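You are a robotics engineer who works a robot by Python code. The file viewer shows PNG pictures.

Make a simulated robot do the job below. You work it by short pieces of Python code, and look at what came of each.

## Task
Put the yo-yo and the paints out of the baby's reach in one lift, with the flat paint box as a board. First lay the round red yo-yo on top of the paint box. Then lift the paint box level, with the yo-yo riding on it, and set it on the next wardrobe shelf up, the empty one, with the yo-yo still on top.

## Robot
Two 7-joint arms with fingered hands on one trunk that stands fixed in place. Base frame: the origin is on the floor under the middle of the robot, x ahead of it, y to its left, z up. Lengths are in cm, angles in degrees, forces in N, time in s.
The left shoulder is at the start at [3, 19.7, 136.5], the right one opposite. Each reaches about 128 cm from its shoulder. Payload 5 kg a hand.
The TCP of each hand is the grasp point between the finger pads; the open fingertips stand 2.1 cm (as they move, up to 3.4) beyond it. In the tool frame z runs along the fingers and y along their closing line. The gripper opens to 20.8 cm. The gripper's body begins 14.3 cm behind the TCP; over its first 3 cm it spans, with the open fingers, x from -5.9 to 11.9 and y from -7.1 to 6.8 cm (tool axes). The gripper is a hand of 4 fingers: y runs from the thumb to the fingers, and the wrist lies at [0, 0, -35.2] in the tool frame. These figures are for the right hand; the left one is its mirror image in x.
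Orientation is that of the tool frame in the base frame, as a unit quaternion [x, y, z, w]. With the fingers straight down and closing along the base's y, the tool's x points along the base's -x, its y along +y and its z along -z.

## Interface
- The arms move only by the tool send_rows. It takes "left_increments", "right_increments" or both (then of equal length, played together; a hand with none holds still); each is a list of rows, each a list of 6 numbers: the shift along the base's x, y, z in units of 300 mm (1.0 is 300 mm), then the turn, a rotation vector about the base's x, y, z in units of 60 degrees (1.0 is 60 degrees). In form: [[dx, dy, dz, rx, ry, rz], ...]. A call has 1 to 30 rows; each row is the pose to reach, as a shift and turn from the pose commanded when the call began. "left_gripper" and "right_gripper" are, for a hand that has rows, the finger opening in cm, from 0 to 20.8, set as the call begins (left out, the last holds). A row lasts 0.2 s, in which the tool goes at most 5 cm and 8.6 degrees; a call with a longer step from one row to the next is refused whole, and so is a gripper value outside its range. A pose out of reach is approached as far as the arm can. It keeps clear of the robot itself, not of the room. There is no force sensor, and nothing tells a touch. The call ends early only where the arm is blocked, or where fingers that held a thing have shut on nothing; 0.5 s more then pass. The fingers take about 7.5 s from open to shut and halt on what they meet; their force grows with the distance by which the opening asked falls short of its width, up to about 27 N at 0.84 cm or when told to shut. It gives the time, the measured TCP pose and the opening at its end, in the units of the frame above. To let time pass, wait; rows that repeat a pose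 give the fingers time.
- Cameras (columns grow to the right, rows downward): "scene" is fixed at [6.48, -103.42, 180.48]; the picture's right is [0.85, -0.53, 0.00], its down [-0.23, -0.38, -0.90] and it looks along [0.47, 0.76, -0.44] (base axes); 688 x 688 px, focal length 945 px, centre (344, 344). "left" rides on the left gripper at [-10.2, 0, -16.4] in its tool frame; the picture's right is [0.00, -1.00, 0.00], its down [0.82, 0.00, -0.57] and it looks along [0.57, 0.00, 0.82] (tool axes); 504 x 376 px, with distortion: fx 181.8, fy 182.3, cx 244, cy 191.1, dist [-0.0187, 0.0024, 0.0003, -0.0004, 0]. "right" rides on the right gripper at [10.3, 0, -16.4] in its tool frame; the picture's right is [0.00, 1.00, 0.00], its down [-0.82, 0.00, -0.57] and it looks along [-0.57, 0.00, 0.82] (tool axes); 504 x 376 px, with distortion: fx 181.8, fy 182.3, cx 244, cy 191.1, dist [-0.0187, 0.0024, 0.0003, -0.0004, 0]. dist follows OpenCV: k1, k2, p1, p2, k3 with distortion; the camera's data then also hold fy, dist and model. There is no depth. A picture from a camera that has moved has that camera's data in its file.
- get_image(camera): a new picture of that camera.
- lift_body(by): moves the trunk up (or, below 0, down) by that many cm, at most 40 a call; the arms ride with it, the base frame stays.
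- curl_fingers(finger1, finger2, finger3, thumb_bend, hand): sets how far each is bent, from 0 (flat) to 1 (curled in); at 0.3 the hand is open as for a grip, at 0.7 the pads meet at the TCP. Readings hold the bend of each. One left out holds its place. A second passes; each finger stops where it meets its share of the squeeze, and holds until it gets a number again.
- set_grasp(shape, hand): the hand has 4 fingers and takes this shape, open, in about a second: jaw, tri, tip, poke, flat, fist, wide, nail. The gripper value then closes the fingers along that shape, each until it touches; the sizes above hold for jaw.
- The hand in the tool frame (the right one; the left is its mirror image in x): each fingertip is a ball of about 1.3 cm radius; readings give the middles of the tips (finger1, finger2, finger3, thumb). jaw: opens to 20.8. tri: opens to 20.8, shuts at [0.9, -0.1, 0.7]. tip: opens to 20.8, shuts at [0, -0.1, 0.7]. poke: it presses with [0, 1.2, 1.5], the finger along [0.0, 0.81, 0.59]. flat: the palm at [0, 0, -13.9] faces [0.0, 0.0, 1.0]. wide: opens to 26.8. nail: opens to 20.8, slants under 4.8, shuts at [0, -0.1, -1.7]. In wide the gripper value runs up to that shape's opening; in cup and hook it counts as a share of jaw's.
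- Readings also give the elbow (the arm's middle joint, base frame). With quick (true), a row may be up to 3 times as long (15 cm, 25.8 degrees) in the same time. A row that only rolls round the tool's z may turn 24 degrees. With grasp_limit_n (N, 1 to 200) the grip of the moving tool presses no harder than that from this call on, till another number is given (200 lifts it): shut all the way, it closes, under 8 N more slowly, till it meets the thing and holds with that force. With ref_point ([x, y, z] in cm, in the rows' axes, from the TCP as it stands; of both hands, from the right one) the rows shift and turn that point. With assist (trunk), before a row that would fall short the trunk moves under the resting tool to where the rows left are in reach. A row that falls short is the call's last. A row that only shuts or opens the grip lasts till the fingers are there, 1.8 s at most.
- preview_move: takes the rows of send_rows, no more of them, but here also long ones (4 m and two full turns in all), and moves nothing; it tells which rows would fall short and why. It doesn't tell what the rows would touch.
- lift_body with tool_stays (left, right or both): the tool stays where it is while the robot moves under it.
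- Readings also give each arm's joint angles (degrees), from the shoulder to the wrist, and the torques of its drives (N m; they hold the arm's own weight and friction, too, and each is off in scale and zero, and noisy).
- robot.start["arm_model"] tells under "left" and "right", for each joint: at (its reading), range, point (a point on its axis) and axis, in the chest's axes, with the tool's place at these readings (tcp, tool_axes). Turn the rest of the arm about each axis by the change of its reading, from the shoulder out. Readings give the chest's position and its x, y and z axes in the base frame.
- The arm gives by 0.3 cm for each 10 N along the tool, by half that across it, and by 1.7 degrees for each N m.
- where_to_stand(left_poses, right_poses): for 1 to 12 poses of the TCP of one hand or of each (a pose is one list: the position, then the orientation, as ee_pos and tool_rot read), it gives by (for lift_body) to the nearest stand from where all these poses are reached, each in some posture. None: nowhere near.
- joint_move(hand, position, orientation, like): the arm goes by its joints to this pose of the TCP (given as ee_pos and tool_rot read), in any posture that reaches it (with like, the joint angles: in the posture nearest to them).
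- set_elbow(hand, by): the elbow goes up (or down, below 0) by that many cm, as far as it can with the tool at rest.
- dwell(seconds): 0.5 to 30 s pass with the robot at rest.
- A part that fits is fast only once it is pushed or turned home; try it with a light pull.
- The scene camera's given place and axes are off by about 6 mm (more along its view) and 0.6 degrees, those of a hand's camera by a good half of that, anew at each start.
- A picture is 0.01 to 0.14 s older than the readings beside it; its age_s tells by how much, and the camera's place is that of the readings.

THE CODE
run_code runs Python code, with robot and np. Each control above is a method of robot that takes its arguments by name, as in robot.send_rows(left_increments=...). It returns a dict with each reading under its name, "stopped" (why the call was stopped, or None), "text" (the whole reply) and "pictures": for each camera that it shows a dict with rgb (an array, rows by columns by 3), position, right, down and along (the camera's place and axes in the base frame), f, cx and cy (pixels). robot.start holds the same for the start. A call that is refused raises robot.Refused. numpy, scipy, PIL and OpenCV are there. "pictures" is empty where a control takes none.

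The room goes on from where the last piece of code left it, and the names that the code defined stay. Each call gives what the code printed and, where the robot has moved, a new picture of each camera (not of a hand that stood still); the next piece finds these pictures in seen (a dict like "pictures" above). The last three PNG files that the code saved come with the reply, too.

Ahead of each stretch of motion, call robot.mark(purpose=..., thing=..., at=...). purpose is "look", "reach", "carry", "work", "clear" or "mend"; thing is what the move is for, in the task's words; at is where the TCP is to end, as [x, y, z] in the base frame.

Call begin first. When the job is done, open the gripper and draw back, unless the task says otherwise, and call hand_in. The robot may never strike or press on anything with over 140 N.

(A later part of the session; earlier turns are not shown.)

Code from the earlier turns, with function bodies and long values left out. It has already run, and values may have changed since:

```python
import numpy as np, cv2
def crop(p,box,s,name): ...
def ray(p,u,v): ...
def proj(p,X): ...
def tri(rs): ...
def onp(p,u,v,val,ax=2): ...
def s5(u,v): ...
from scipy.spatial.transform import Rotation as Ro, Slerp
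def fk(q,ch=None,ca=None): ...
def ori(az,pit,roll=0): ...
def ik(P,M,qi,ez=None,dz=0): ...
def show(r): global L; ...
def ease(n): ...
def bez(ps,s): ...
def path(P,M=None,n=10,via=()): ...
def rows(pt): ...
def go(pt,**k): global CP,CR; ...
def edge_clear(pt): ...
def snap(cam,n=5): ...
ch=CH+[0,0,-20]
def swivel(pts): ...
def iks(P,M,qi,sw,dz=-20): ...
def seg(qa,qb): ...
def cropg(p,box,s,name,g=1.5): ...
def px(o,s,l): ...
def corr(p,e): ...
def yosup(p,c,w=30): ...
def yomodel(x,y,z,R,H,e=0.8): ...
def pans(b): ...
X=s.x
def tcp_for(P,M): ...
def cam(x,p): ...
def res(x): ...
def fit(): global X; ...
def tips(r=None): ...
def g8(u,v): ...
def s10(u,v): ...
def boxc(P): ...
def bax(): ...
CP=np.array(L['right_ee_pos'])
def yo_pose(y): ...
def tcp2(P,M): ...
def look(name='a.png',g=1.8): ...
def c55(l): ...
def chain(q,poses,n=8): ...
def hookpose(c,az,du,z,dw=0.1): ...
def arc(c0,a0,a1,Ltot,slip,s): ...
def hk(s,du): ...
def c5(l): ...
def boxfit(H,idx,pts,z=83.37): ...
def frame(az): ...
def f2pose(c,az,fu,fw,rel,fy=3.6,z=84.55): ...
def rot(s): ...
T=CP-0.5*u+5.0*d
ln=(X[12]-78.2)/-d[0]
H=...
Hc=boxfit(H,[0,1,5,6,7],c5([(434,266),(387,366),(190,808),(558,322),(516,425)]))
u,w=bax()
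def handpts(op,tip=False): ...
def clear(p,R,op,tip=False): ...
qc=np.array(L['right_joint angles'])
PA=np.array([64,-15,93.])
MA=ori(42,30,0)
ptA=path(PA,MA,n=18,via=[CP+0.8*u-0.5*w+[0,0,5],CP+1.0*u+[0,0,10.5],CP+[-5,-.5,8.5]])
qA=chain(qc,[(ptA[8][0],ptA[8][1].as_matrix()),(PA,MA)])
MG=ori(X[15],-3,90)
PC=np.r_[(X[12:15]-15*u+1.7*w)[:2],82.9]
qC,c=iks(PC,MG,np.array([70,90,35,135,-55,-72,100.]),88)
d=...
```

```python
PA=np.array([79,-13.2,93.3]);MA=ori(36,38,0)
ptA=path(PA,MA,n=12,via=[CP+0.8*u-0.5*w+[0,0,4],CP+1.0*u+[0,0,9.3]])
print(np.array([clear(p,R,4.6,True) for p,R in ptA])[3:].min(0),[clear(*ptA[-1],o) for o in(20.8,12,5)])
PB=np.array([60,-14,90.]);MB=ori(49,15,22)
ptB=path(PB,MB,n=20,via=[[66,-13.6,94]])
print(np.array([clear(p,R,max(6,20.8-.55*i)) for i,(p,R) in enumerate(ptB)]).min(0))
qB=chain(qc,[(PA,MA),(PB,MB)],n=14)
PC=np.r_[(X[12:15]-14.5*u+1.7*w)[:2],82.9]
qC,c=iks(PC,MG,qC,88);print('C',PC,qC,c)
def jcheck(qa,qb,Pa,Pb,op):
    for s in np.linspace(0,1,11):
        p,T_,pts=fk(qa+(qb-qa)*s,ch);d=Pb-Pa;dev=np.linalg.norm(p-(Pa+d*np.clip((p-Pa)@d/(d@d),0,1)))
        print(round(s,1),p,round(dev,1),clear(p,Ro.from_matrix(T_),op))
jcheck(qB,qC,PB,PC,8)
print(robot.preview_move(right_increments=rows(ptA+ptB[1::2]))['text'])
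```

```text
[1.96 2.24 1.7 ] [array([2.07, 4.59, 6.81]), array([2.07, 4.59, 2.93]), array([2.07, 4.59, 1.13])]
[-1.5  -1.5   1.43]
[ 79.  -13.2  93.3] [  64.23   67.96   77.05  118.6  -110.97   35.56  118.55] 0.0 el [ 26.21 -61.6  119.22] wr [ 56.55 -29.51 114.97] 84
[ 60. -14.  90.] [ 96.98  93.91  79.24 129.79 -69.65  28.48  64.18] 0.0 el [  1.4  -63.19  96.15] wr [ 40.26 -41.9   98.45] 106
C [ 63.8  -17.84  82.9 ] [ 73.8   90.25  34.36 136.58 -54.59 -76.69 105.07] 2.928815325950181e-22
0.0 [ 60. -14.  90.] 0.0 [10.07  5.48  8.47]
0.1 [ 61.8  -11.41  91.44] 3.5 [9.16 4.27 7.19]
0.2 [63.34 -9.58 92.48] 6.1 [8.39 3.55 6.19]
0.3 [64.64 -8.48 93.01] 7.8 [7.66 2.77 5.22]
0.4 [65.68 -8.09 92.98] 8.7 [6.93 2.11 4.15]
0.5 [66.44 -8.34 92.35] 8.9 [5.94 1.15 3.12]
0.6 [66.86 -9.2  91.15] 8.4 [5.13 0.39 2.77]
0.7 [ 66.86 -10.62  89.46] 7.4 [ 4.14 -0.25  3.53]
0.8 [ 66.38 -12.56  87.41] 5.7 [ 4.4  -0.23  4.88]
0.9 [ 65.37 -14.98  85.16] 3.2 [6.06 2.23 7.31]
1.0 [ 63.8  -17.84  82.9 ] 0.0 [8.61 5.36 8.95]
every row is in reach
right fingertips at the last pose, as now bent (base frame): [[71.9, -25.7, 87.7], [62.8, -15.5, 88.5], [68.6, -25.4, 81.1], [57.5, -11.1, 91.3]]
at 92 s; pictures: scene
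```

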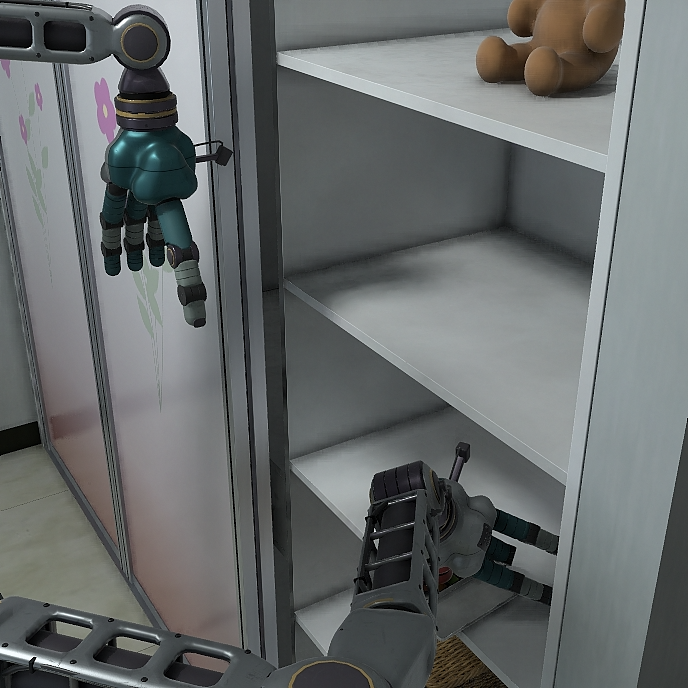

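```python
PB=np.array([57,-14,92.]);MB=ori(49,24,12)
qB=chain(qc,[(PA,MA),(PB,MB)],n=14)
PC=np.r_[(X[12:15]-17*u+1.7*w)[:2],82.9]
qC,c=iks(PC,MG,qC,88);print('C',PC,qC,c)
jcheck(qB,qC,PB,PC,8)
robot.mark(purpose='clear',thing='paint box',at=[float(v) for v in PA])
r=go(ptA)
HA=look()
if not r['stopped']:
    robot.mark(purpose='reach',thing='paint box',at=[72,-17,82.8])
    r=robot.set_grasp(shape='jaw',hand='right');show(r)
    ptB=path(PB,MB,n=20,via=[[66,-13.6,94]])
    cl=np.array([clear(p,R,max(6,r['right_opening']-.55*i)) for i,(p,R) in enumerate(ptB)]).min(0);print(cl)
    if cl.min()>1.0:r=go(ptB,right_gripper=7)
```

```text
[ 79.  -13.2  93.3] [  64.23   67.96   77.05  118.6  -110.97   35.56  118.55] 0.0 el [ 26.21 -61.6  119.22] wr [ 56.55 -29.51 114.97] 84
[ 57. -14.  92.] [ 95.22  78.    79.77 136.8  -77.33  23.9   73.59] 0.0 el [  2.94 -67.09 108.85] wr [ 38.14 -40.23 106.01] 92
C [ 61.31 -18.14  82.9 ] [ 75.98  90.24  32.14 138.61 -57.3  -77.28 104.45] 1.4329708054035634e-27
0.0 [ 57. -14.  92.] 0.0 [14.    9.21 12.24]
0.1 [ 58.35 -11.06  93.67] 3.6 [13.36  8.24 11.4 ]
0.2 [59.68 -9.13 95.09] 6.4 [12.81  7.78 10.58]
0.3 [60.97 -8.15 96.03] 8.1 [12.26  7.07  9.94]
0.4 [62.17 -8.01 96.3 ] 9.0 [11.59  6.49  8.99]
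0.5 [63.2  -8.59 95.8 ] 9.1 [10.56  5.77  7.87]
0.6 [63.93 -9.76 94.48] 8.5 [9.21 4.53 6.54]
0.7 [ 64.23 -11.39  92.38] 7.5 [7.94 3.36 6.05]
0.8 [ 63.95 -13.38  89.62] 5.8 [7.06 2.29 7.15]
0.9 [ 63.   -15.64  86.39] 3.3 [8.29 4.03 9.25]
1.0 [ 61.31 -18.14  82.9 ] 0.0 [11.02  7.45 11.44]
stopped None
time 94.8
left_ee_pos [51.17, 20.45, 125.67]
right_ee_pos [78.76, -13.09, 93.08]
right_tool_rot [0.856, 0.276, 0.416, -0.132]
right_opening 4.38
right_shape tip
right_bend [0.0, 0.61, 0.0, 0.61]
right_fingertips [[3.69, 16.42, -2.03], [0.02, 3.45, 1.0], [-3.73, 16.41, -1.96], [-0.02, -3.92, 0.62]]
right_joint angles [64.6, 67.7, 77.8, 119.6, -111.9, 36.4, 119.9]
right_joint torques [-11.63, -41.22, 30.16, -0.65, -1.75, -3.83, -1.07]
right_elbow [26.22, -61.84, 119.32]
right joints allow a turn about the tool's z of [80.0, -360.0]
trunk travel left (down, up) [-1.7, 47.3]
chest position [0.32, -0.1, 115.99]
cmd [ 79.  -13.2  93.3] rot err [-0.3   0.06 -0.36]
stopped None
time 95.7
left_ee_pos [51.15, 20.45, 125.68]
right_ee_pos [78.78, -13.1, 93.11]
right_tool_rot [0.855, 0.278, 0.417, -0.134]
right_opening 19.64
right_shape jaw
right_bend [0.28, 0.31, 0.29, 0.33]
right_fingertips [[3.72, 11.96, 0.62], [0.02, 11.4, 0.88], [-3.74, 11.82, 0.83], [0.02, -11.6, 0.82]]
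right_joint angles [64.5, 67.5, 77.7, 119.5, -111.3, 36.3, 119.4]
right_joint torques [-11.26, -40.25, 29.8, -0.86, -1.72, -3.69, -0.9]
right_elbow [26.24, -61.93, 119.6]
trunk travel left (down, up) [-1.7, 47.3]
chest position [0.31, -0.1, 115.99]
[2.17 3.31 2.75]
stopped None
time 100.1
left_ee_pos [51.28, 20.5, 125.63]
right_ee_pos [56.93, -14.14, 92.03]
right_tool_rot [0.782, 0.294, 0.459, -0.301]
right_opening 7.0
right_shape jaw
right_bend [0.57, 0.57, 0.57, 0.56]
right_fingertips [[3.62, 4.8, 0.75], [0.01, 4.81, 0.92], [-3.71, 4.86, 0.87], [-0.04, -5.14, 0.56]]
right_joint angles [95.1, 75.4, 78.7, 137.5, -76.4, 21.1, 73.2]
right_joint torques [-5.28, -30.32, 24.63, 6.54, 0.18, -4.5, -0.95]
right_elbow [3.21, -67.38, 111.01]
right joints allow a turn about the tool's z of [240.0, -250.0]
trunk travel left (down, up) [-1.7, 47.3]
chest position [0.32, -0.15, 116.19]
cmd [ 57. -14.  92.] rot err [-0.2  -0.36 -0.25]
at 100 s; pictures: scene, right, a.png
```

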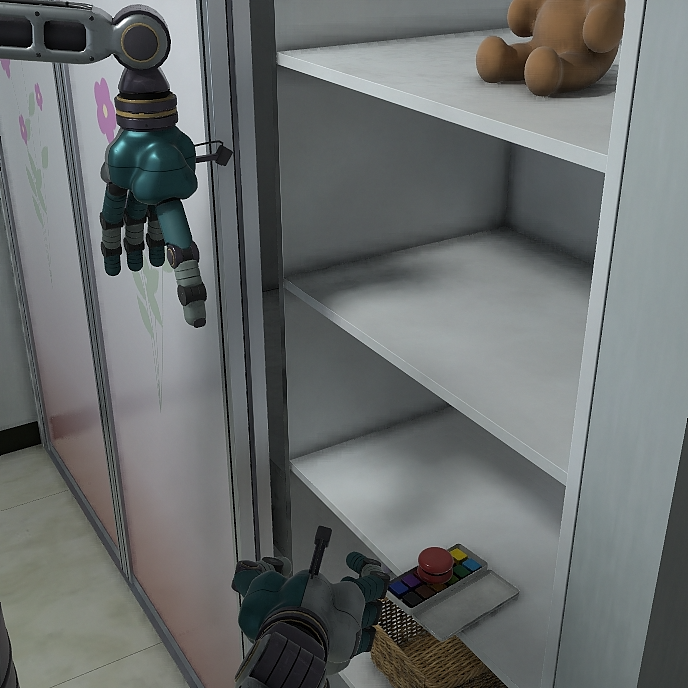

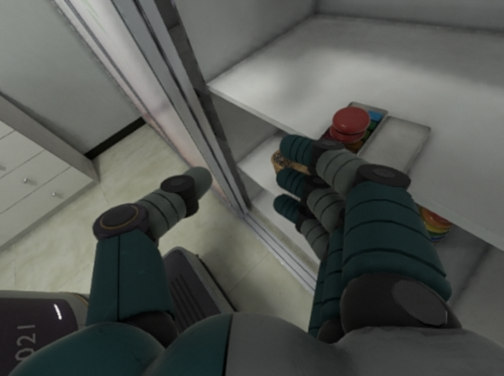

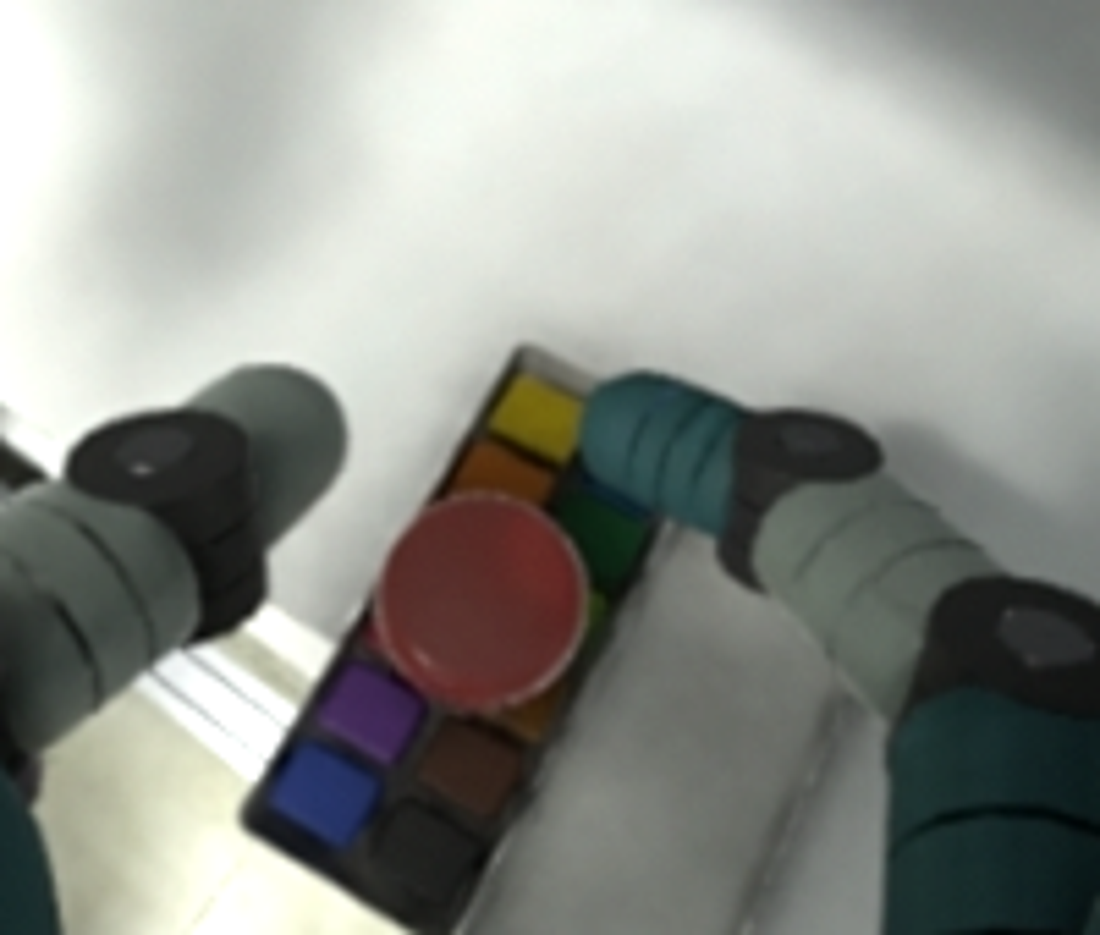

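```python
Hc=boxfit(HA,[0,4,5,10],c55([(538,417),(370,712),(325,795),(470,769)]));u,w=bax()
print('edge',onp(Hc,*c55((0,405)),82.3),onp(Hc,*c55((333,640)),82.3),'yo',boxc(onp(Hc,*c55((481,600)),86.5)))
SB=snap('scene');cropg(SB,(375,530,535,650),7,'b.png',1.6)
qB=np.array(L['right_joint angles'])
MG=ori(X[15],-3,90);PC=np.r_[(X[12:15]-17*u+1.7*w)[:2],82.9]
qC,c=iks(PC,MG,qC,86);print('C',PC,qC,c)
cl=np.array([(lambda f:clear(f[0],Ro.from_matrix(f[1]),7))(fk(qB+(qC-qB)*s,ch)) for s in np.linspace(0,1,21)]).min(0);print(cl)
if cl.min()>1.8 and c<1e-3:
    r=robot.joint_move(hand='right',position=[float(v) for v in PC],orientation=[float(v) for v in Ro.from_matrix(MG).as_quat()],like=[float(v) for v in qC])
    CP,CR=PC,Ro.from_matrix(MG);show(r);print([boxc(t) for t in tips()])
    H=look();cropg(H,(130,30,370,250),4.5,'a.png',1.6)
```

```text
box [ 78.09 -14.39   7.03] 0.3842626710003003
edge [74.92  2.18 82.3 ] [ 75.2 -11.   82.3] yo [-0.1  -0.12 86.5 ]
C [ 61.42 -18.16  82.9 ] [ 74.89  89.23  31.59 138.51 -57.08 -77.97 105.61] 2.0461919654602614e-27
[7.25 2.61 6.37]
stopped None
time 103.8
left_ee_pos [51.26, 20.51, 125.6]
right_ee_pos [61.3, -18.17, 82.83]
right_tool_rot [0.518, -0.481, 0.481, -0.518]
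right_opening 7.0
right_shape jaw
right_bend [0.57, 0.57, 0.57, 0.56]
right_fingertips [[3.62, 4.8, 0.75], [0.01, 4.81, 0.92], [-3.71, 4.86, 0.87], [-0.04, -5.14, 0.56]]
right_joint angles [76.0, 89.7, 31.9, 138.9, -57.6, -77.1, 104.7]
right_joint torques [-6.15, -29.03, 19.32, 18.52, -4.95, -1.44, -0.93]
right_elbow [16.72, -61.6, 97.62]
trunk travel left (down, up) [-1.7, 47.3]
chest position [0.34, -0.1, 116.21]
[array([-16.55,   5.35,  78.03]), array([-16.2 ,   1.75,  78.02]), array([-16.07,  -1.96,  77.97]), array([-16.56,   1.69,  87.97])]
at 104 s; pictures: scene, right, b.png, a.png
```

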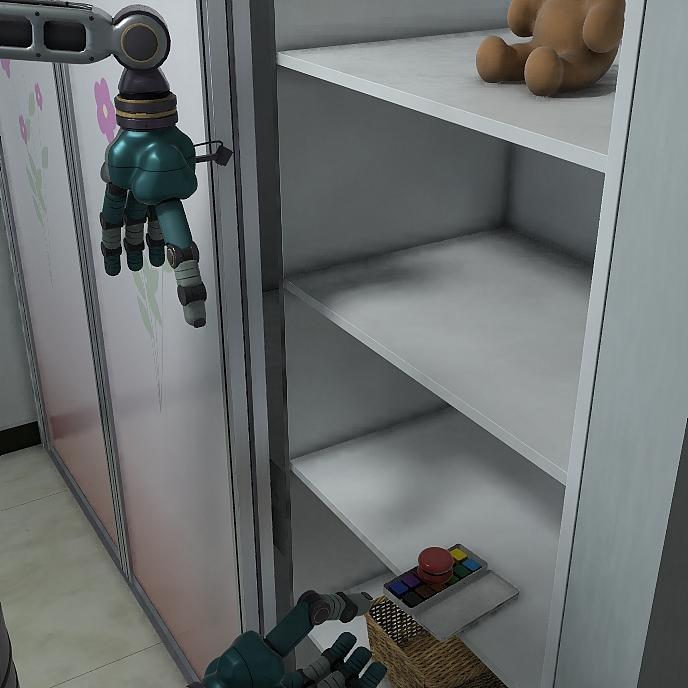

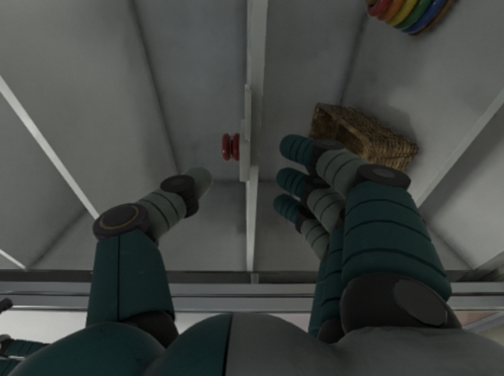

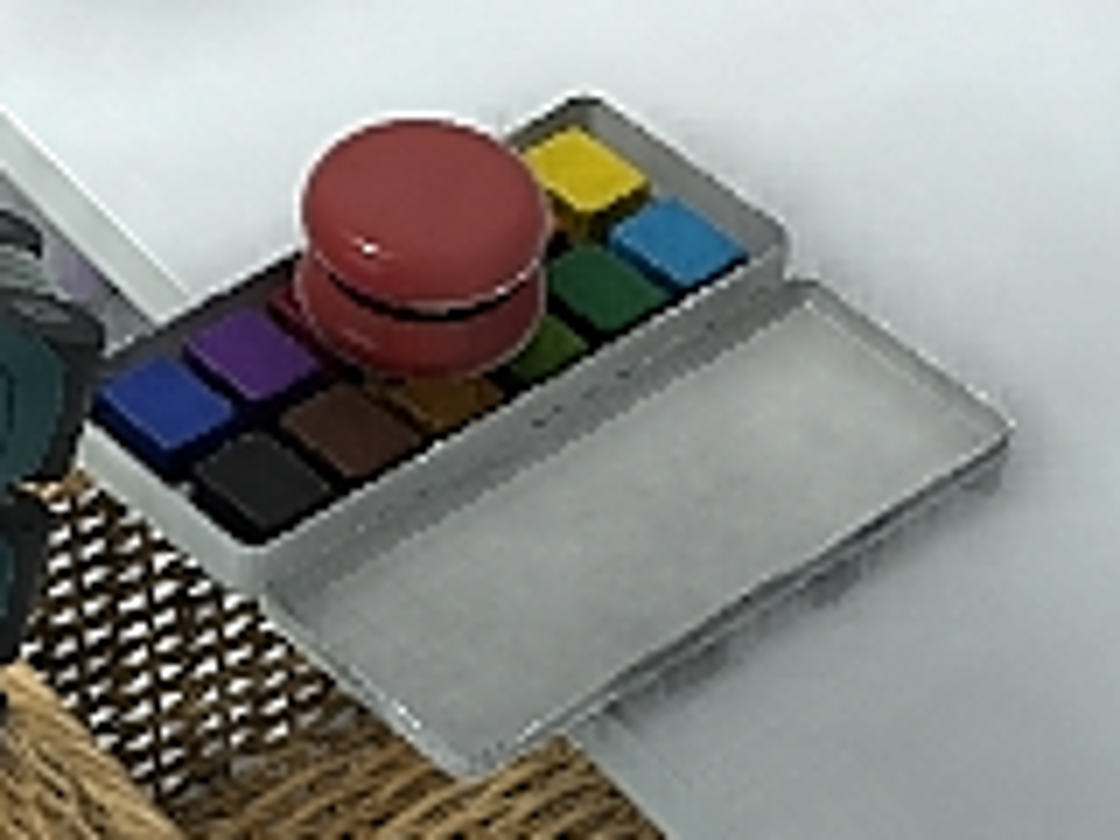

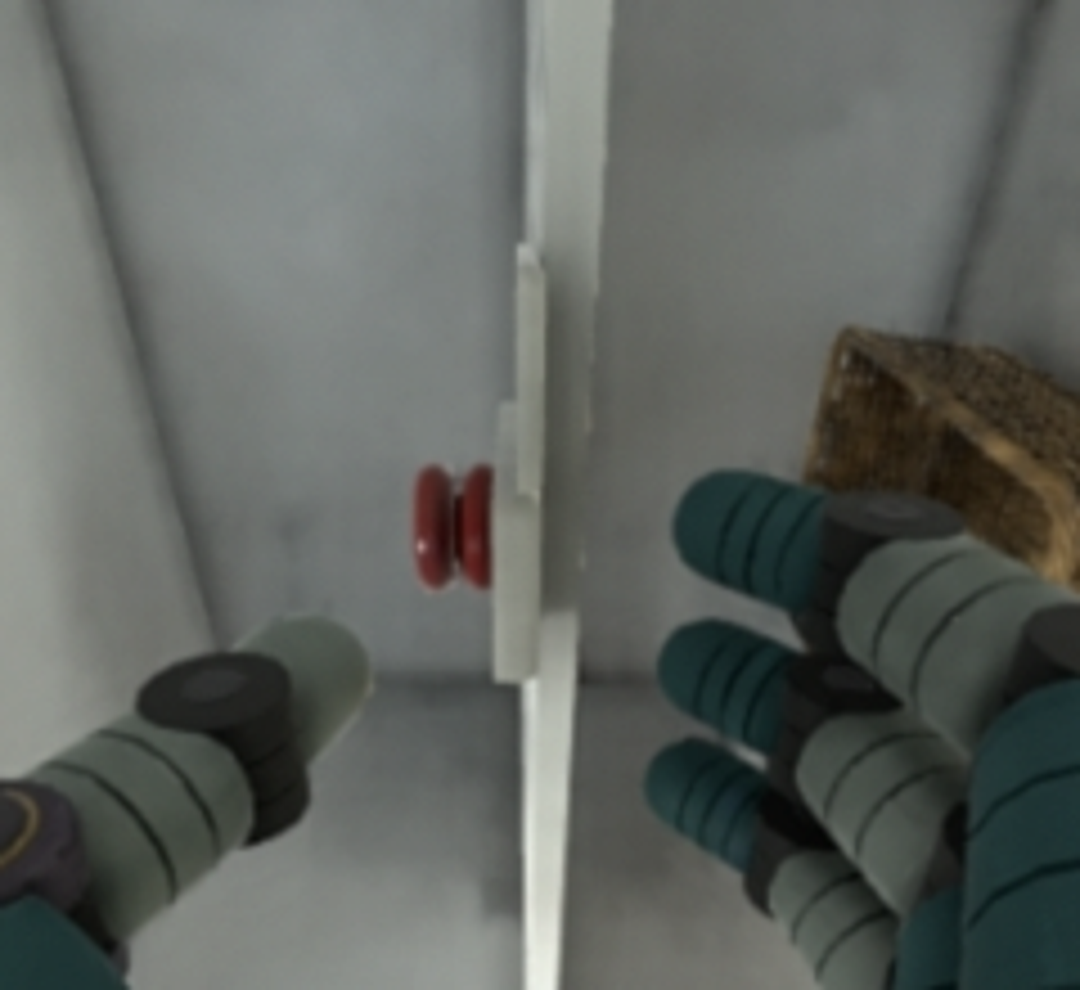

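```python
def c45(l):return px((130,30),4.5,l)
Hc=corr(H,X[6:12]);print(Hc['position'])
def onu(p,uv,uu):
    o,d=ray(p,*uv);return boxc(o+d*((X[12:15]+uu*u-o)@u)/(d@u))
for n,p,uu in(('trayL top',(494,680),-8.1),('trayL bot',(537,680),-8.1),('trayR top',(497,497),-8.1),('trayR bot',(541,497),-8.1),('lid top',(520,262),-8.1),('lid bot',(545,265),-8.1),('yo top',(414,525),-1.8),('groove',(459,470),0),('groove',(459,585),0)):
    print(n,onu(Hc,c45(p),uu))
print('shelf',[onp(Hc,*c45(p),75.0,0) for p in((546,100),(607,100),(530,800),(570,800))])
print('mid shelf',[onp(Hc,*p,75.0,0) for p in((0,90),(0,73),(95,219),(97,213))])
print((proj(Hc,tips())+.5-[130,30])*4.5)
cropg(H,(215,75,275,190),9,'a.png',1.6)
cropg(H,(0,60,120,230),6,'b.png',1.4)
```

```text
[ 45.58 -29.84  83.07]
trayL top [-8.1  -2.87 83.77]
trayL bot [-8.1  -2.87 82.21]
trayR top [-8.1   3.77 83.59]
trayR bot [-8.1   3.77 82.18]
lid top [-8.1  10.34 82.87]
lid bot [-8.1  10.27 82.18]
yo top [-1.8   0.8  87.08]
groove [-0.    2.52 85.3 ]
groove [ 0.   -2.51 85.48]
shelf [array([ 75.  , -29.19,  82.12]), array([ 75.  , -29.2 ,  80.36]), array([75.  , -1.39, 82.24]), array([75.  , -1.39, 80.24])]
mid shelf [array([ 75.  , -25.04, 118.66]), array([ 75.  , -27.13, 116.89]), array([ 75.  ,   2.52, 118.73]), array([ 75.  ,   0.47, 117.18])]
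[[739.86 536.95]
 [716.1  672.92]
 [699.19 790.77]
 [313.31 682.32]]
at 104 s; pictures: a.png, b.png
```

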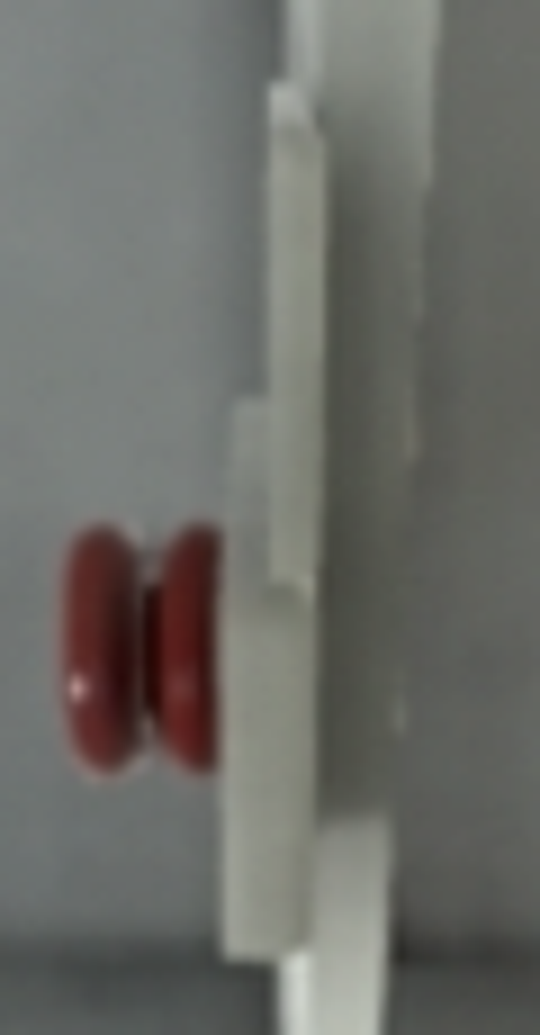

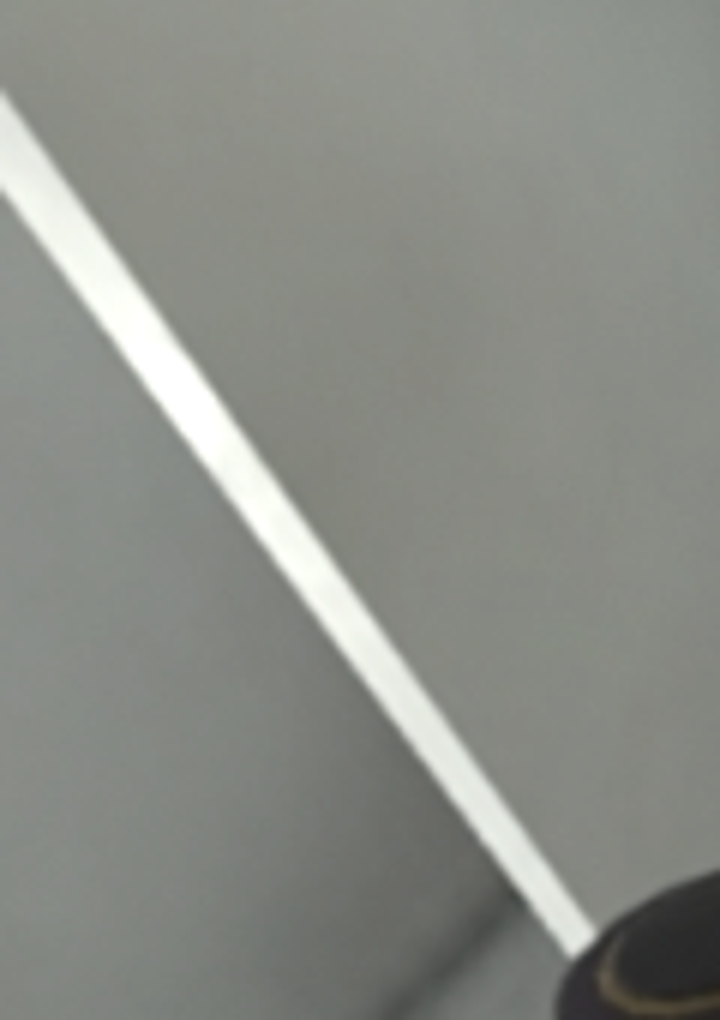

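```python
MG=ori(3,-2.5,90)
P=X[12:15]-5.35*u+1.5*w
T=P-MG@np.array([0,2.05,0.85]);T[2]=82.95;print(T)
robot.mark(purpose='reach',thing='paint box',at=[float(v) for v in T])
pt=path(T,MG,n=12);t=robot.preview_move(right_increments=rows(pt))['text'];print(t)
if 'every row' in t:
    r=go(pt,right_gripper=3.0);print(tips(),[boxc(t) for t in tips()])
    H=look();cropg(H,(170,60,320,230),6,'a.png',1.6)
    cropg(snap('scene'),(340,530,535,688),6,'b.png',1.6)
```

```text
[ 72.11 -16.54  82.95]
every row is in reach
right fingertips at the last pose, as now bent (base frame): [[72.9, -20.2, 78.1], [73.0, -16.5, 78.1], [72.9, -12.8, 78.1], [72.7, -16.5, 88.1]]
stopped None
time 106.6
left_ee_pos [51.26, 20.52, 125.61]
right_ee_pos [72.04, -16.63, 82.78]
right_tool_rot [0.504, -0.499, 0.496, -0.501]
right_opening 3.06
right_shape jaw
right_bend [0.64, 0.64, 0.64, 0.64]
right_fingertips [[3.73, 2.91, 0.83], [-0.05, 2.81, 0.85], [-3.66, 2.75, 0.84], [0.0, -2.94, 0.48]]
right_joint angles [67.3, 94.1, 42.1, 129.4, -46.0, -76.8, 102.5]
right_joint torques [-8.15, -30.95, 22.56, 14.73, -5.01, -1.26, -0.76]
right_elbow [23.73, -57.62, 95.81]
right joints allow a turn about the tool's z of [90.0, -360.0]
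trunk travel left (down, up) [-1.7, 47.3]
chest position [0.34, -0.08, 116.37]
cmd [ 72.11 -16.54  82.95] rot err [-0.    0.34  0.07]
[[ 72.89 -20.35  79.86]
 [ 72.87 -16.57  79.96]
 [ 72.83 -12.96  80.03]
 [ 72.54 -16.63  85.72]] [array([-5.89,  5.28, 79.86]), array([-5.44,  1.53, 79.96]), array([-5.04, -2.06, 80.03]), array([-5.78,  1.54, 85.72])]
at 107 s; pictures: scene, right, a.png, b.png
```

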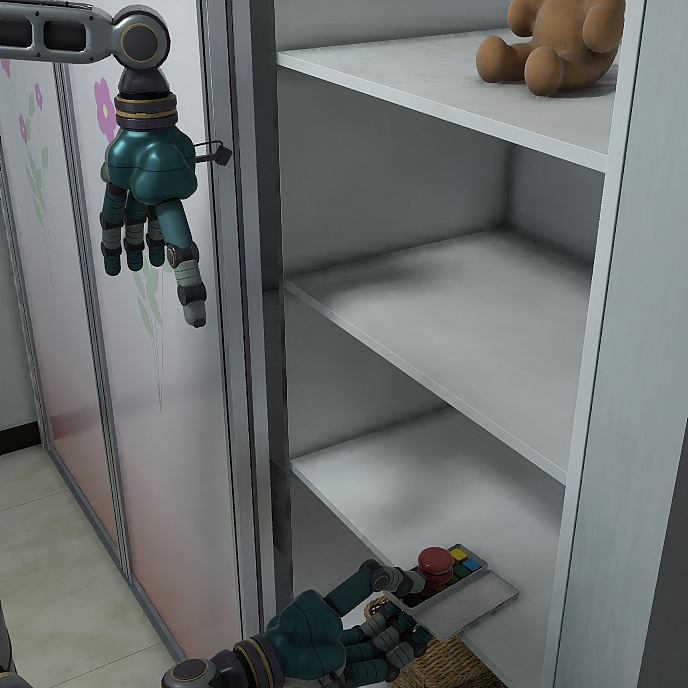

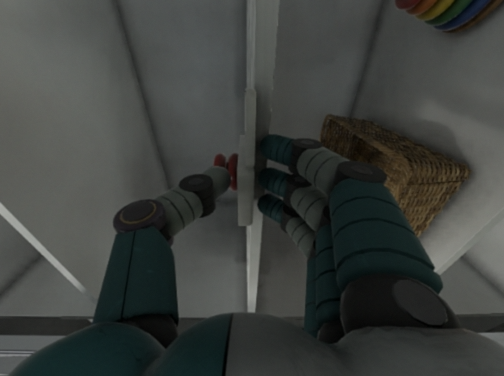

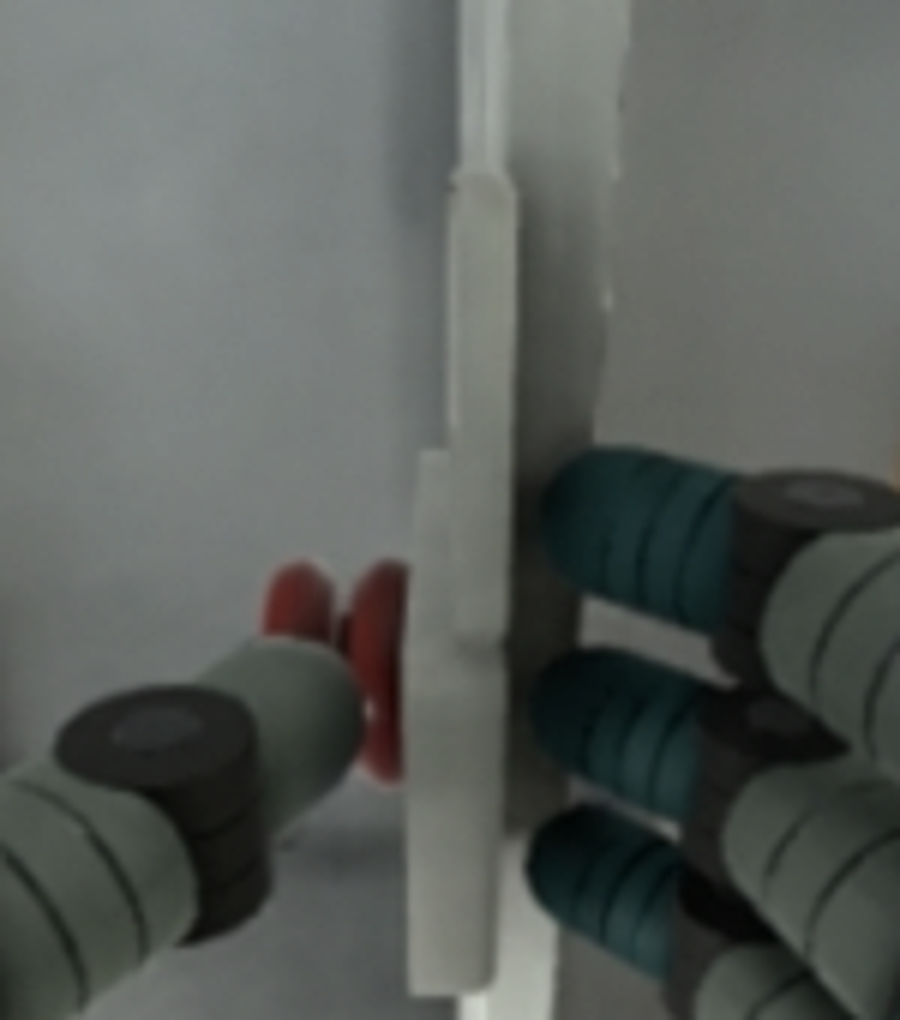

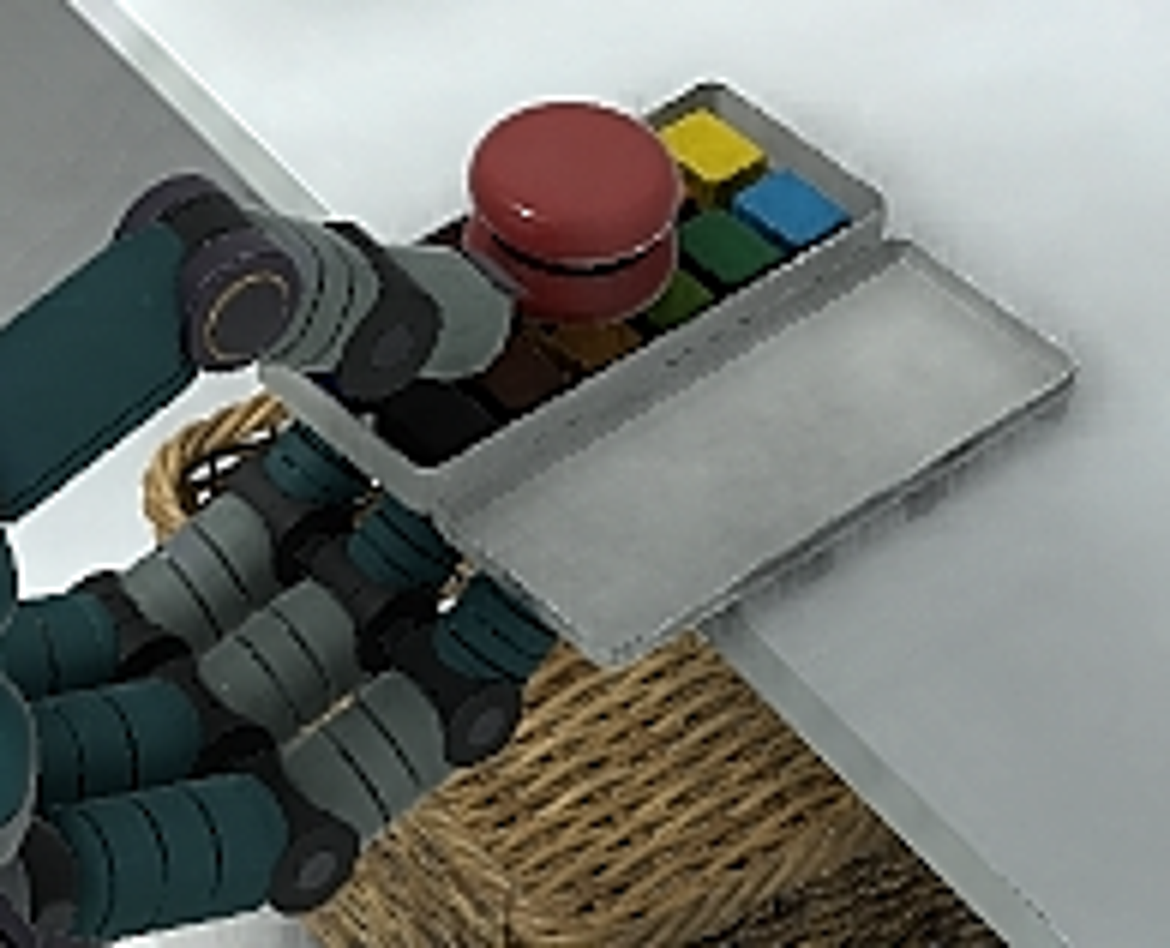

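```python
E0=H
T=CP+[0.25,0,-0.03]
r=go([(T,CR)]*6,right_gripper=0,grasp_limit_n=20);print([boxc(t) for t in tips()])
H=look();cropg(H,(170,60,320,230),6,'a.png',1.6)
cropg(snap('scene'),(340,530,535,688),6,'b.png',1.6)
```

```text
stopped None
time 108.8
left_ee_pos [51.28, 20.52, 125.6]
right_ee_pos [72.38, -16.41, 82.93]
right_tool_rot [0.505, -0.498, 0.496, -0.5]
right_opening 1.06
right_shape jaw
right_bend [0.68, 0.68, 0.68, 0.68]
right_fingertips [[3.75, 1.71, 0.85], [0.01, 1.71, 0.8], [-3.7, 1.69, 0.8], [0.02, -2.01, 0.41]]
right_joint angles [67.1, 94.0, 42.4, 129.1, -45.6, -76.6, 102.5]
right_joint torques [-9.12, -31.32, 24.07, 16.61, -5.73, -1.5, -0.76]
right_elbow [23.92, -57.51, 95.63]
right joints allow a turn about the tool's z of [90.0, -360.0]
trunk travel left (down, up) [-1.7, 47.3]
chest position [0.35, -0.08, 116.37]
cmd [ 72.36 -16.54  82.92] rot err [-0.17  0.4   0.13]
[array([-5.5 ,  5.13, 81.23]), array([-5.13,  1.41, 81.21]), array([-4.72, -2.28, 81.22]), array([-5.49,  1.37, 84.94])]
at 109 s; pictures: scene, right, a.png, b.png
```

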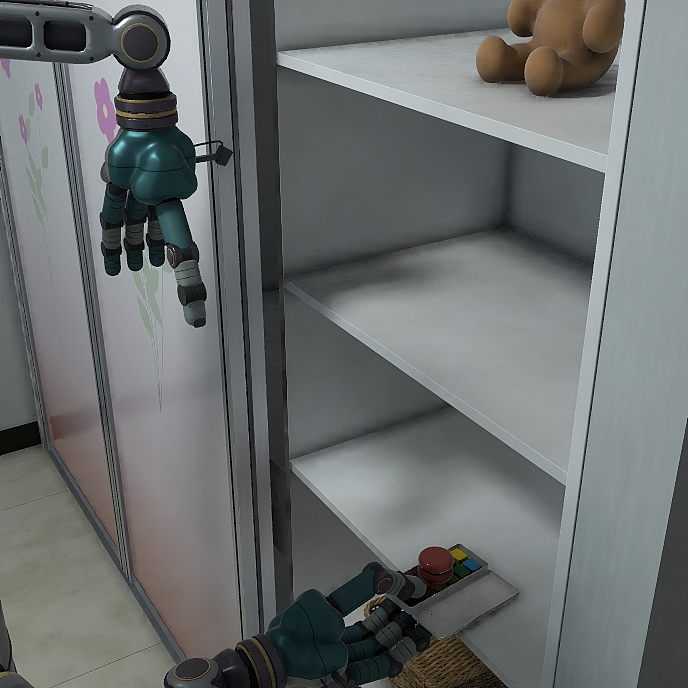

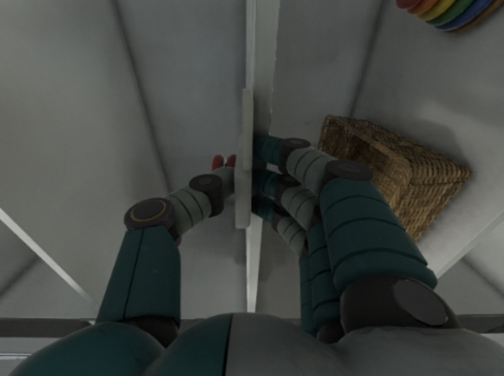

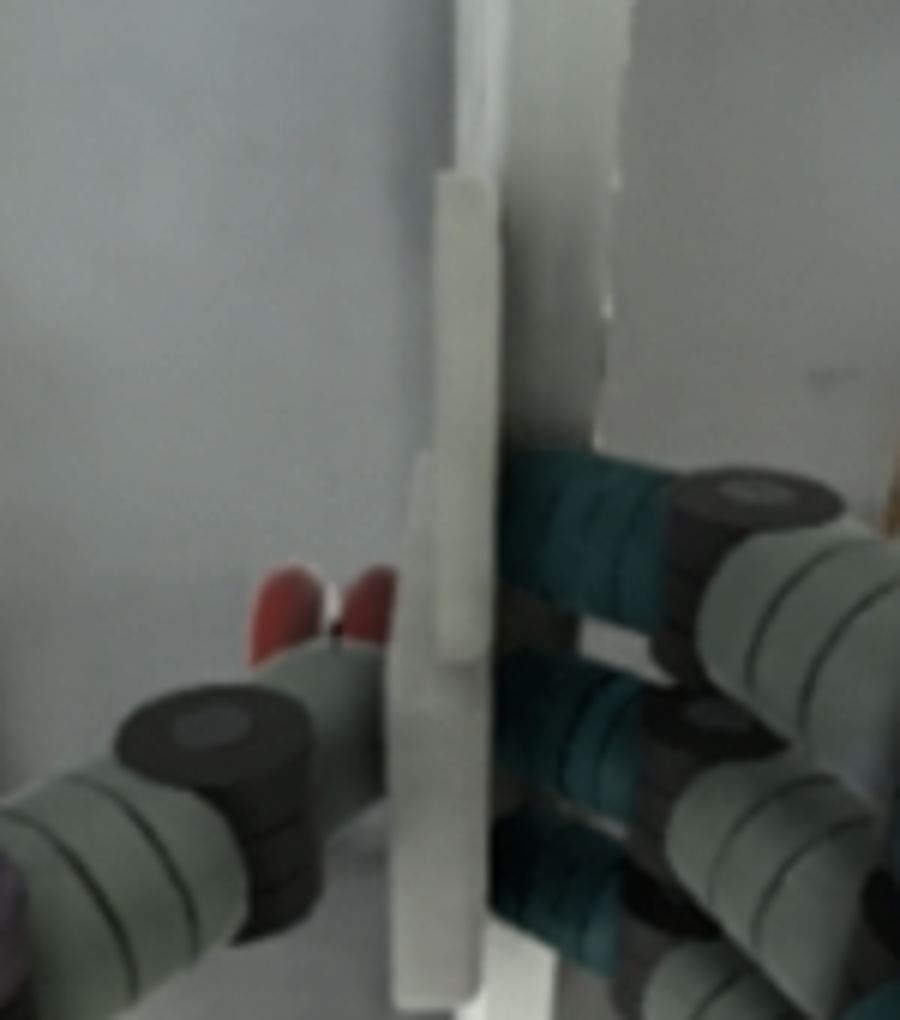

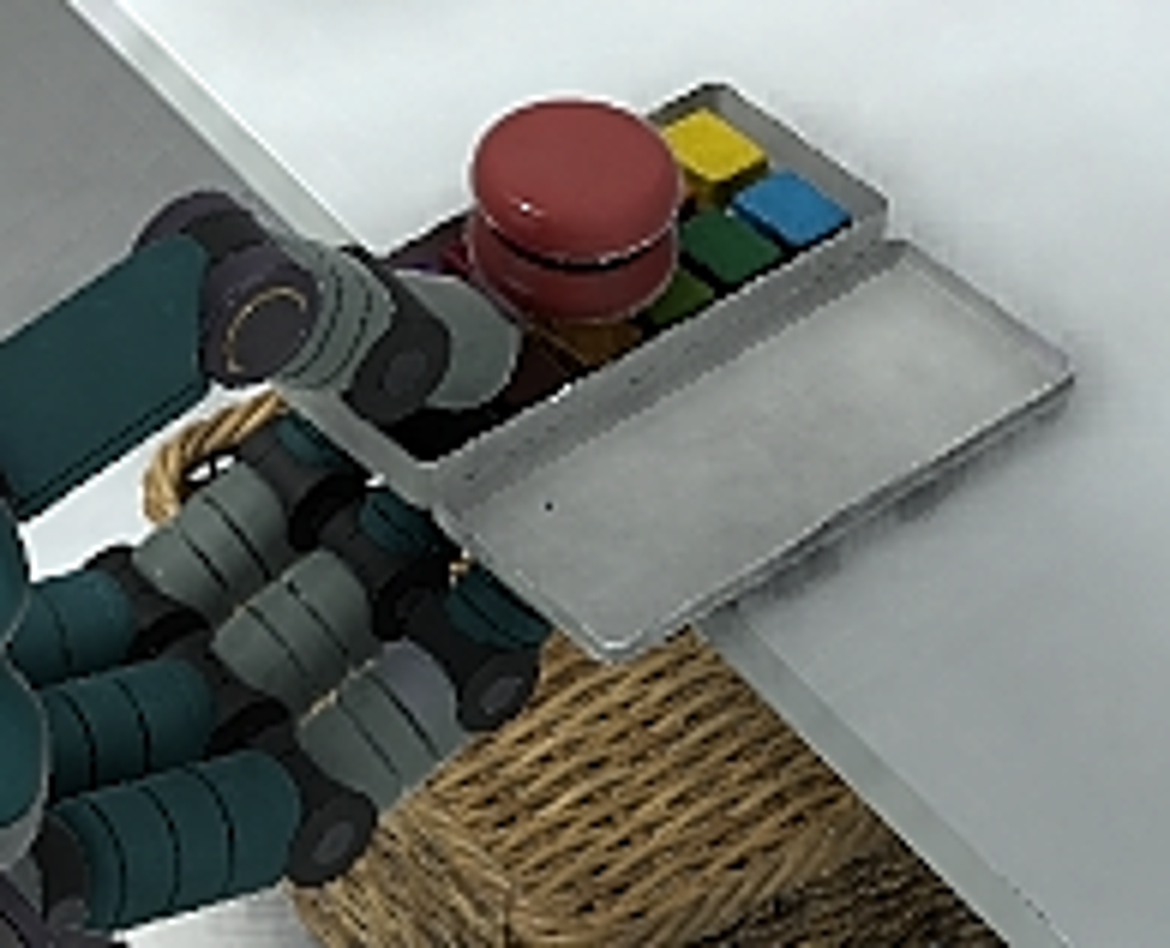

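```python
E1=H
robot.mark(purpose='carry',thing='paint box with the yo-yo on it',at=[72.4,-16.5,119.5])
r=go(path(CP+[-0.5,0,2.0],ori(3,-3.5,90),n=8))
H=look();cropg(H,(170,60,320,230),6,'a.png',1.6)
S1=snap('scene');cropg(S1,(340,520,535,678),6,'b.png',1.6)
```

```text
stopped None
time 110.8
left_ee_pos [51.28, 20.53, 125.6]
right_ee_pos [71.89, -16.58, 84.97]
right_tool_rot [0.5, -0.501, 0.502, -0.497]
right_opening 1.06
right_shape jaw
right_bend [0.68, 0.68, 0.68, 0.68]
right_fingertips [[3.75, 1.71, 0.85], [0.01, 1.71, 0.8], [-3.7, 1.69, 0.8], [0.02, -2.01, 0.41]]
right_joint angles [67.0, 93.8, 43.7, 131.4, -44.2, -78.6, 100.3]
right_joint torques [-8.94, -30.28, 23.02, 15.85, -6.03, -1.29, -0.88]
right_elbow [24.38, -57.6, 96.16]
right joints allow a turn about the tool's z of [90.0, -360.0]
trunk travel left (down, up) [-1.7, 47.3]
chest position [0.35, -0.08, 116.37]
cmd [ 71.86 -16.54  84.92] rot err [-0.23  0.12  0.16]
at 111 s; pictures: scene, right, a.png, b.png
```

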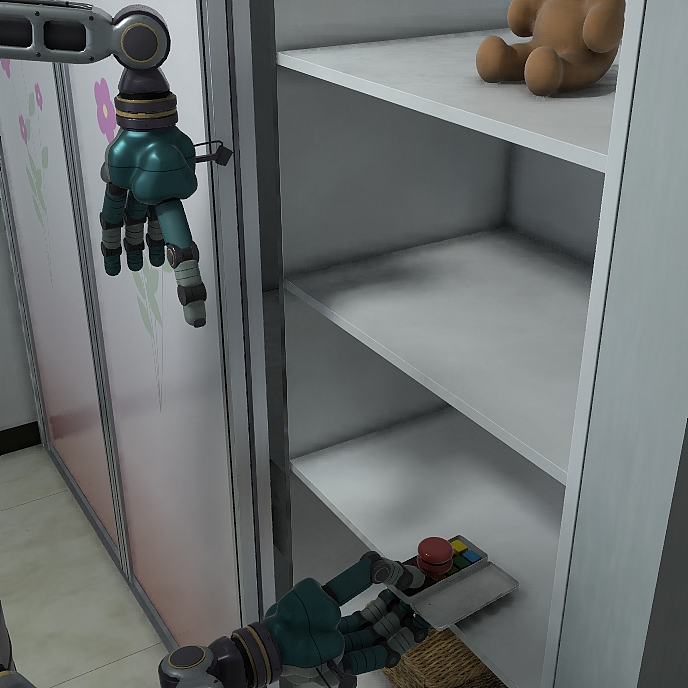

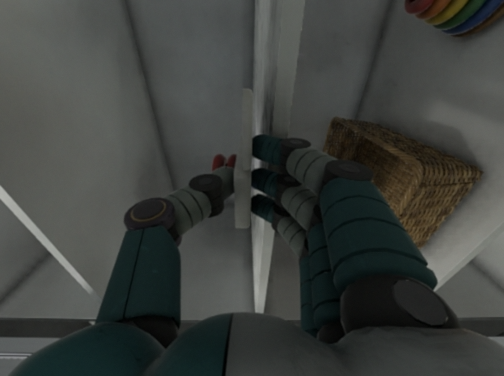

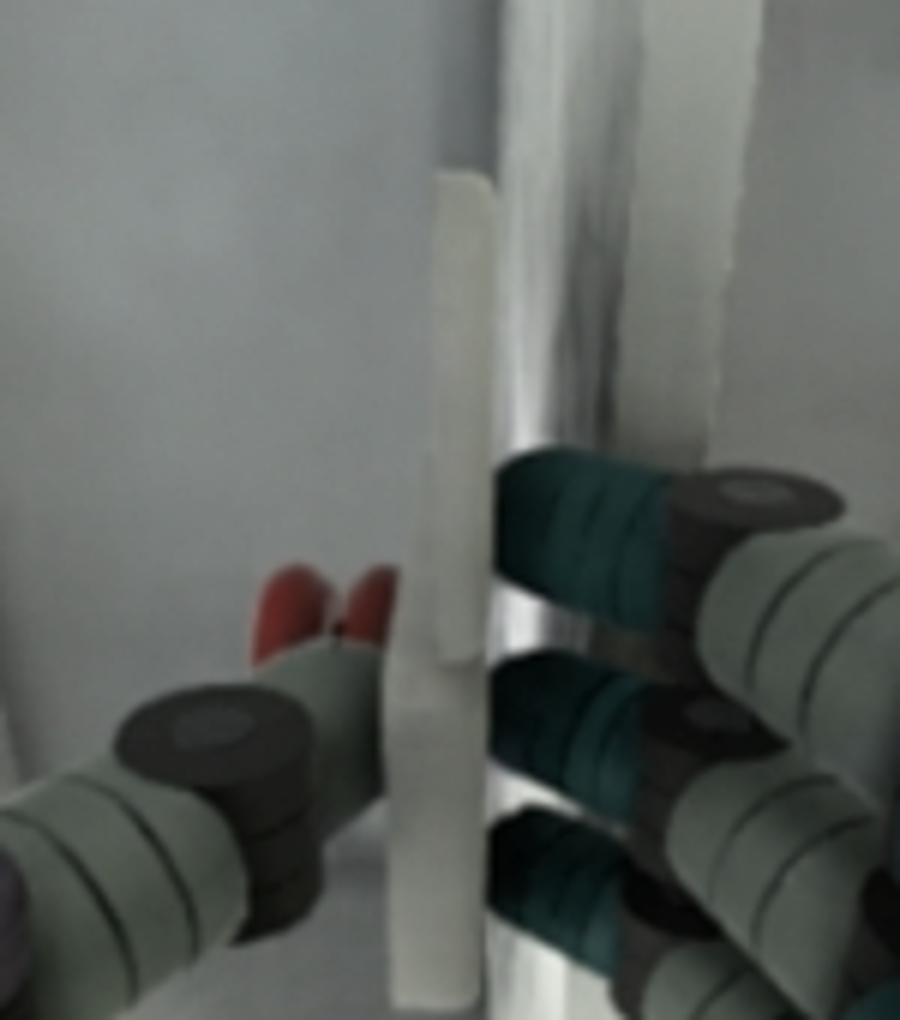

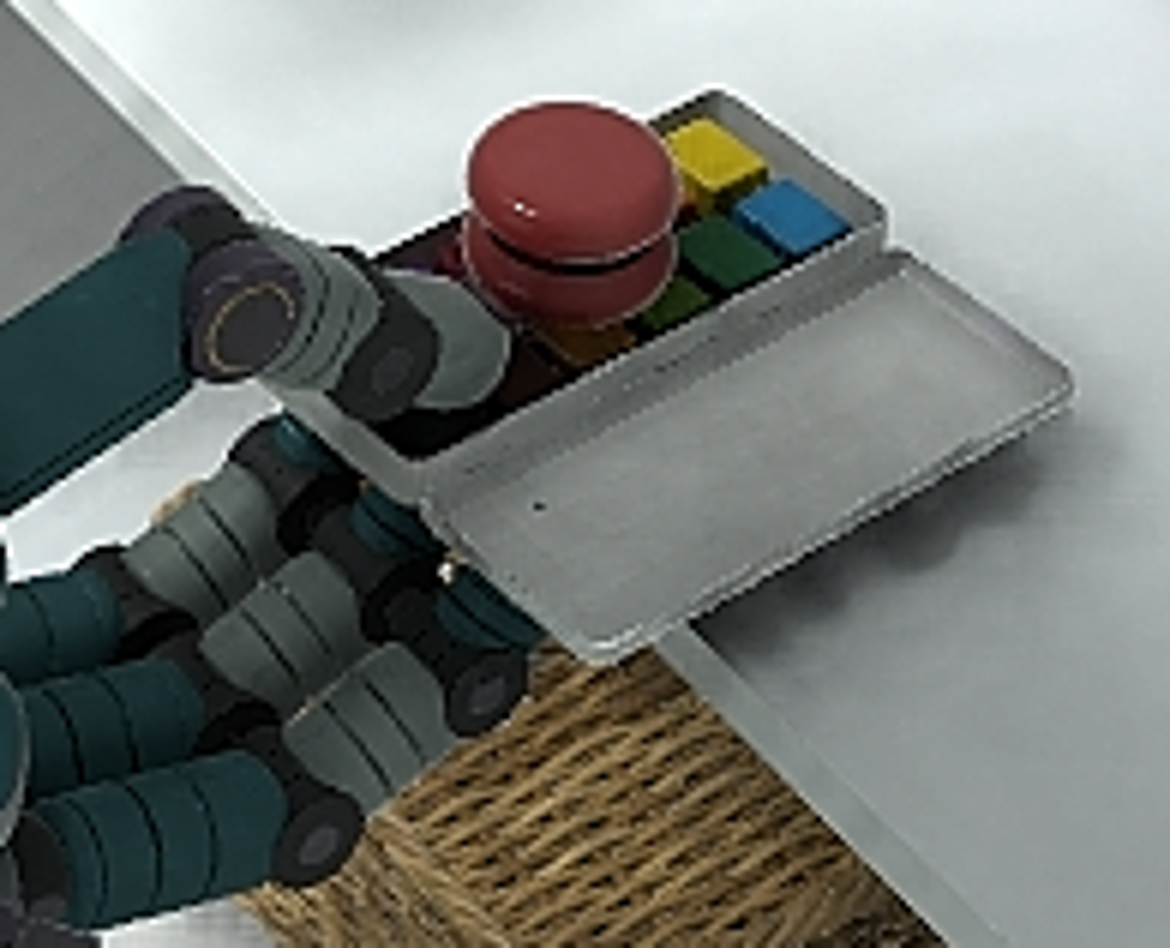

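```python
E2=H
pt=path([57.3,-17.0,84.7],ori(3,-4.3,90),n=16)
t=robot.preview_move(right_increments=rows(pt))['text'];print(t)
if 'every row' in t:
    r=go(pt)
    H=look();cropg(H,(170,60,320,230),6,'a.png',1.6)
```

```text
every row is in reach
right fingertips at the last pose, as now bent (base frame): [[58.0, -20.7, 83.0], [58.1, -17.0, 83.0], [58.2, -13.3, 83.0], [57.8, -17.0, 86.7]]
stopped None
time 114.5
left_ee_pos [51.28, 20.52, 125.59]
right_ee_pos [57.31, -16.96, 84.59]
right_tool_rot [-0.496, 0.506, -0.505, 0.493]
right_opening 1.05
right_shape jaw
right_bend [0.68, 0.69, 0.68, 0.68]
right_fingertips [[3.75, 1.71, 0.85], [0.01, 1.71, 0.8], [-3.7, 1.69, 0.8], [0.02, -2.01, 0.41]]
right_joint angles [75.6, 95.2, 29.0, 143.9, -59.1, -87.5, 96.0]
right_joint torques [-5.76, -25.35, 17.61, 20.94, -6.21, -0.93, -0.9]
right_elbow [16.65, -59.43, 92.96]
right joints allow a turn about the tool's z of [100.0, -290.0]
trunk travel left (down, up) [-1.7, 47.3]
chest position [0.3, -0.09, 116.33]
cmd [ 57.3 -17.   84.7] rot err [-0.11  0.23  0.04]
at 114 s; pictures: scene, right, a.png
```

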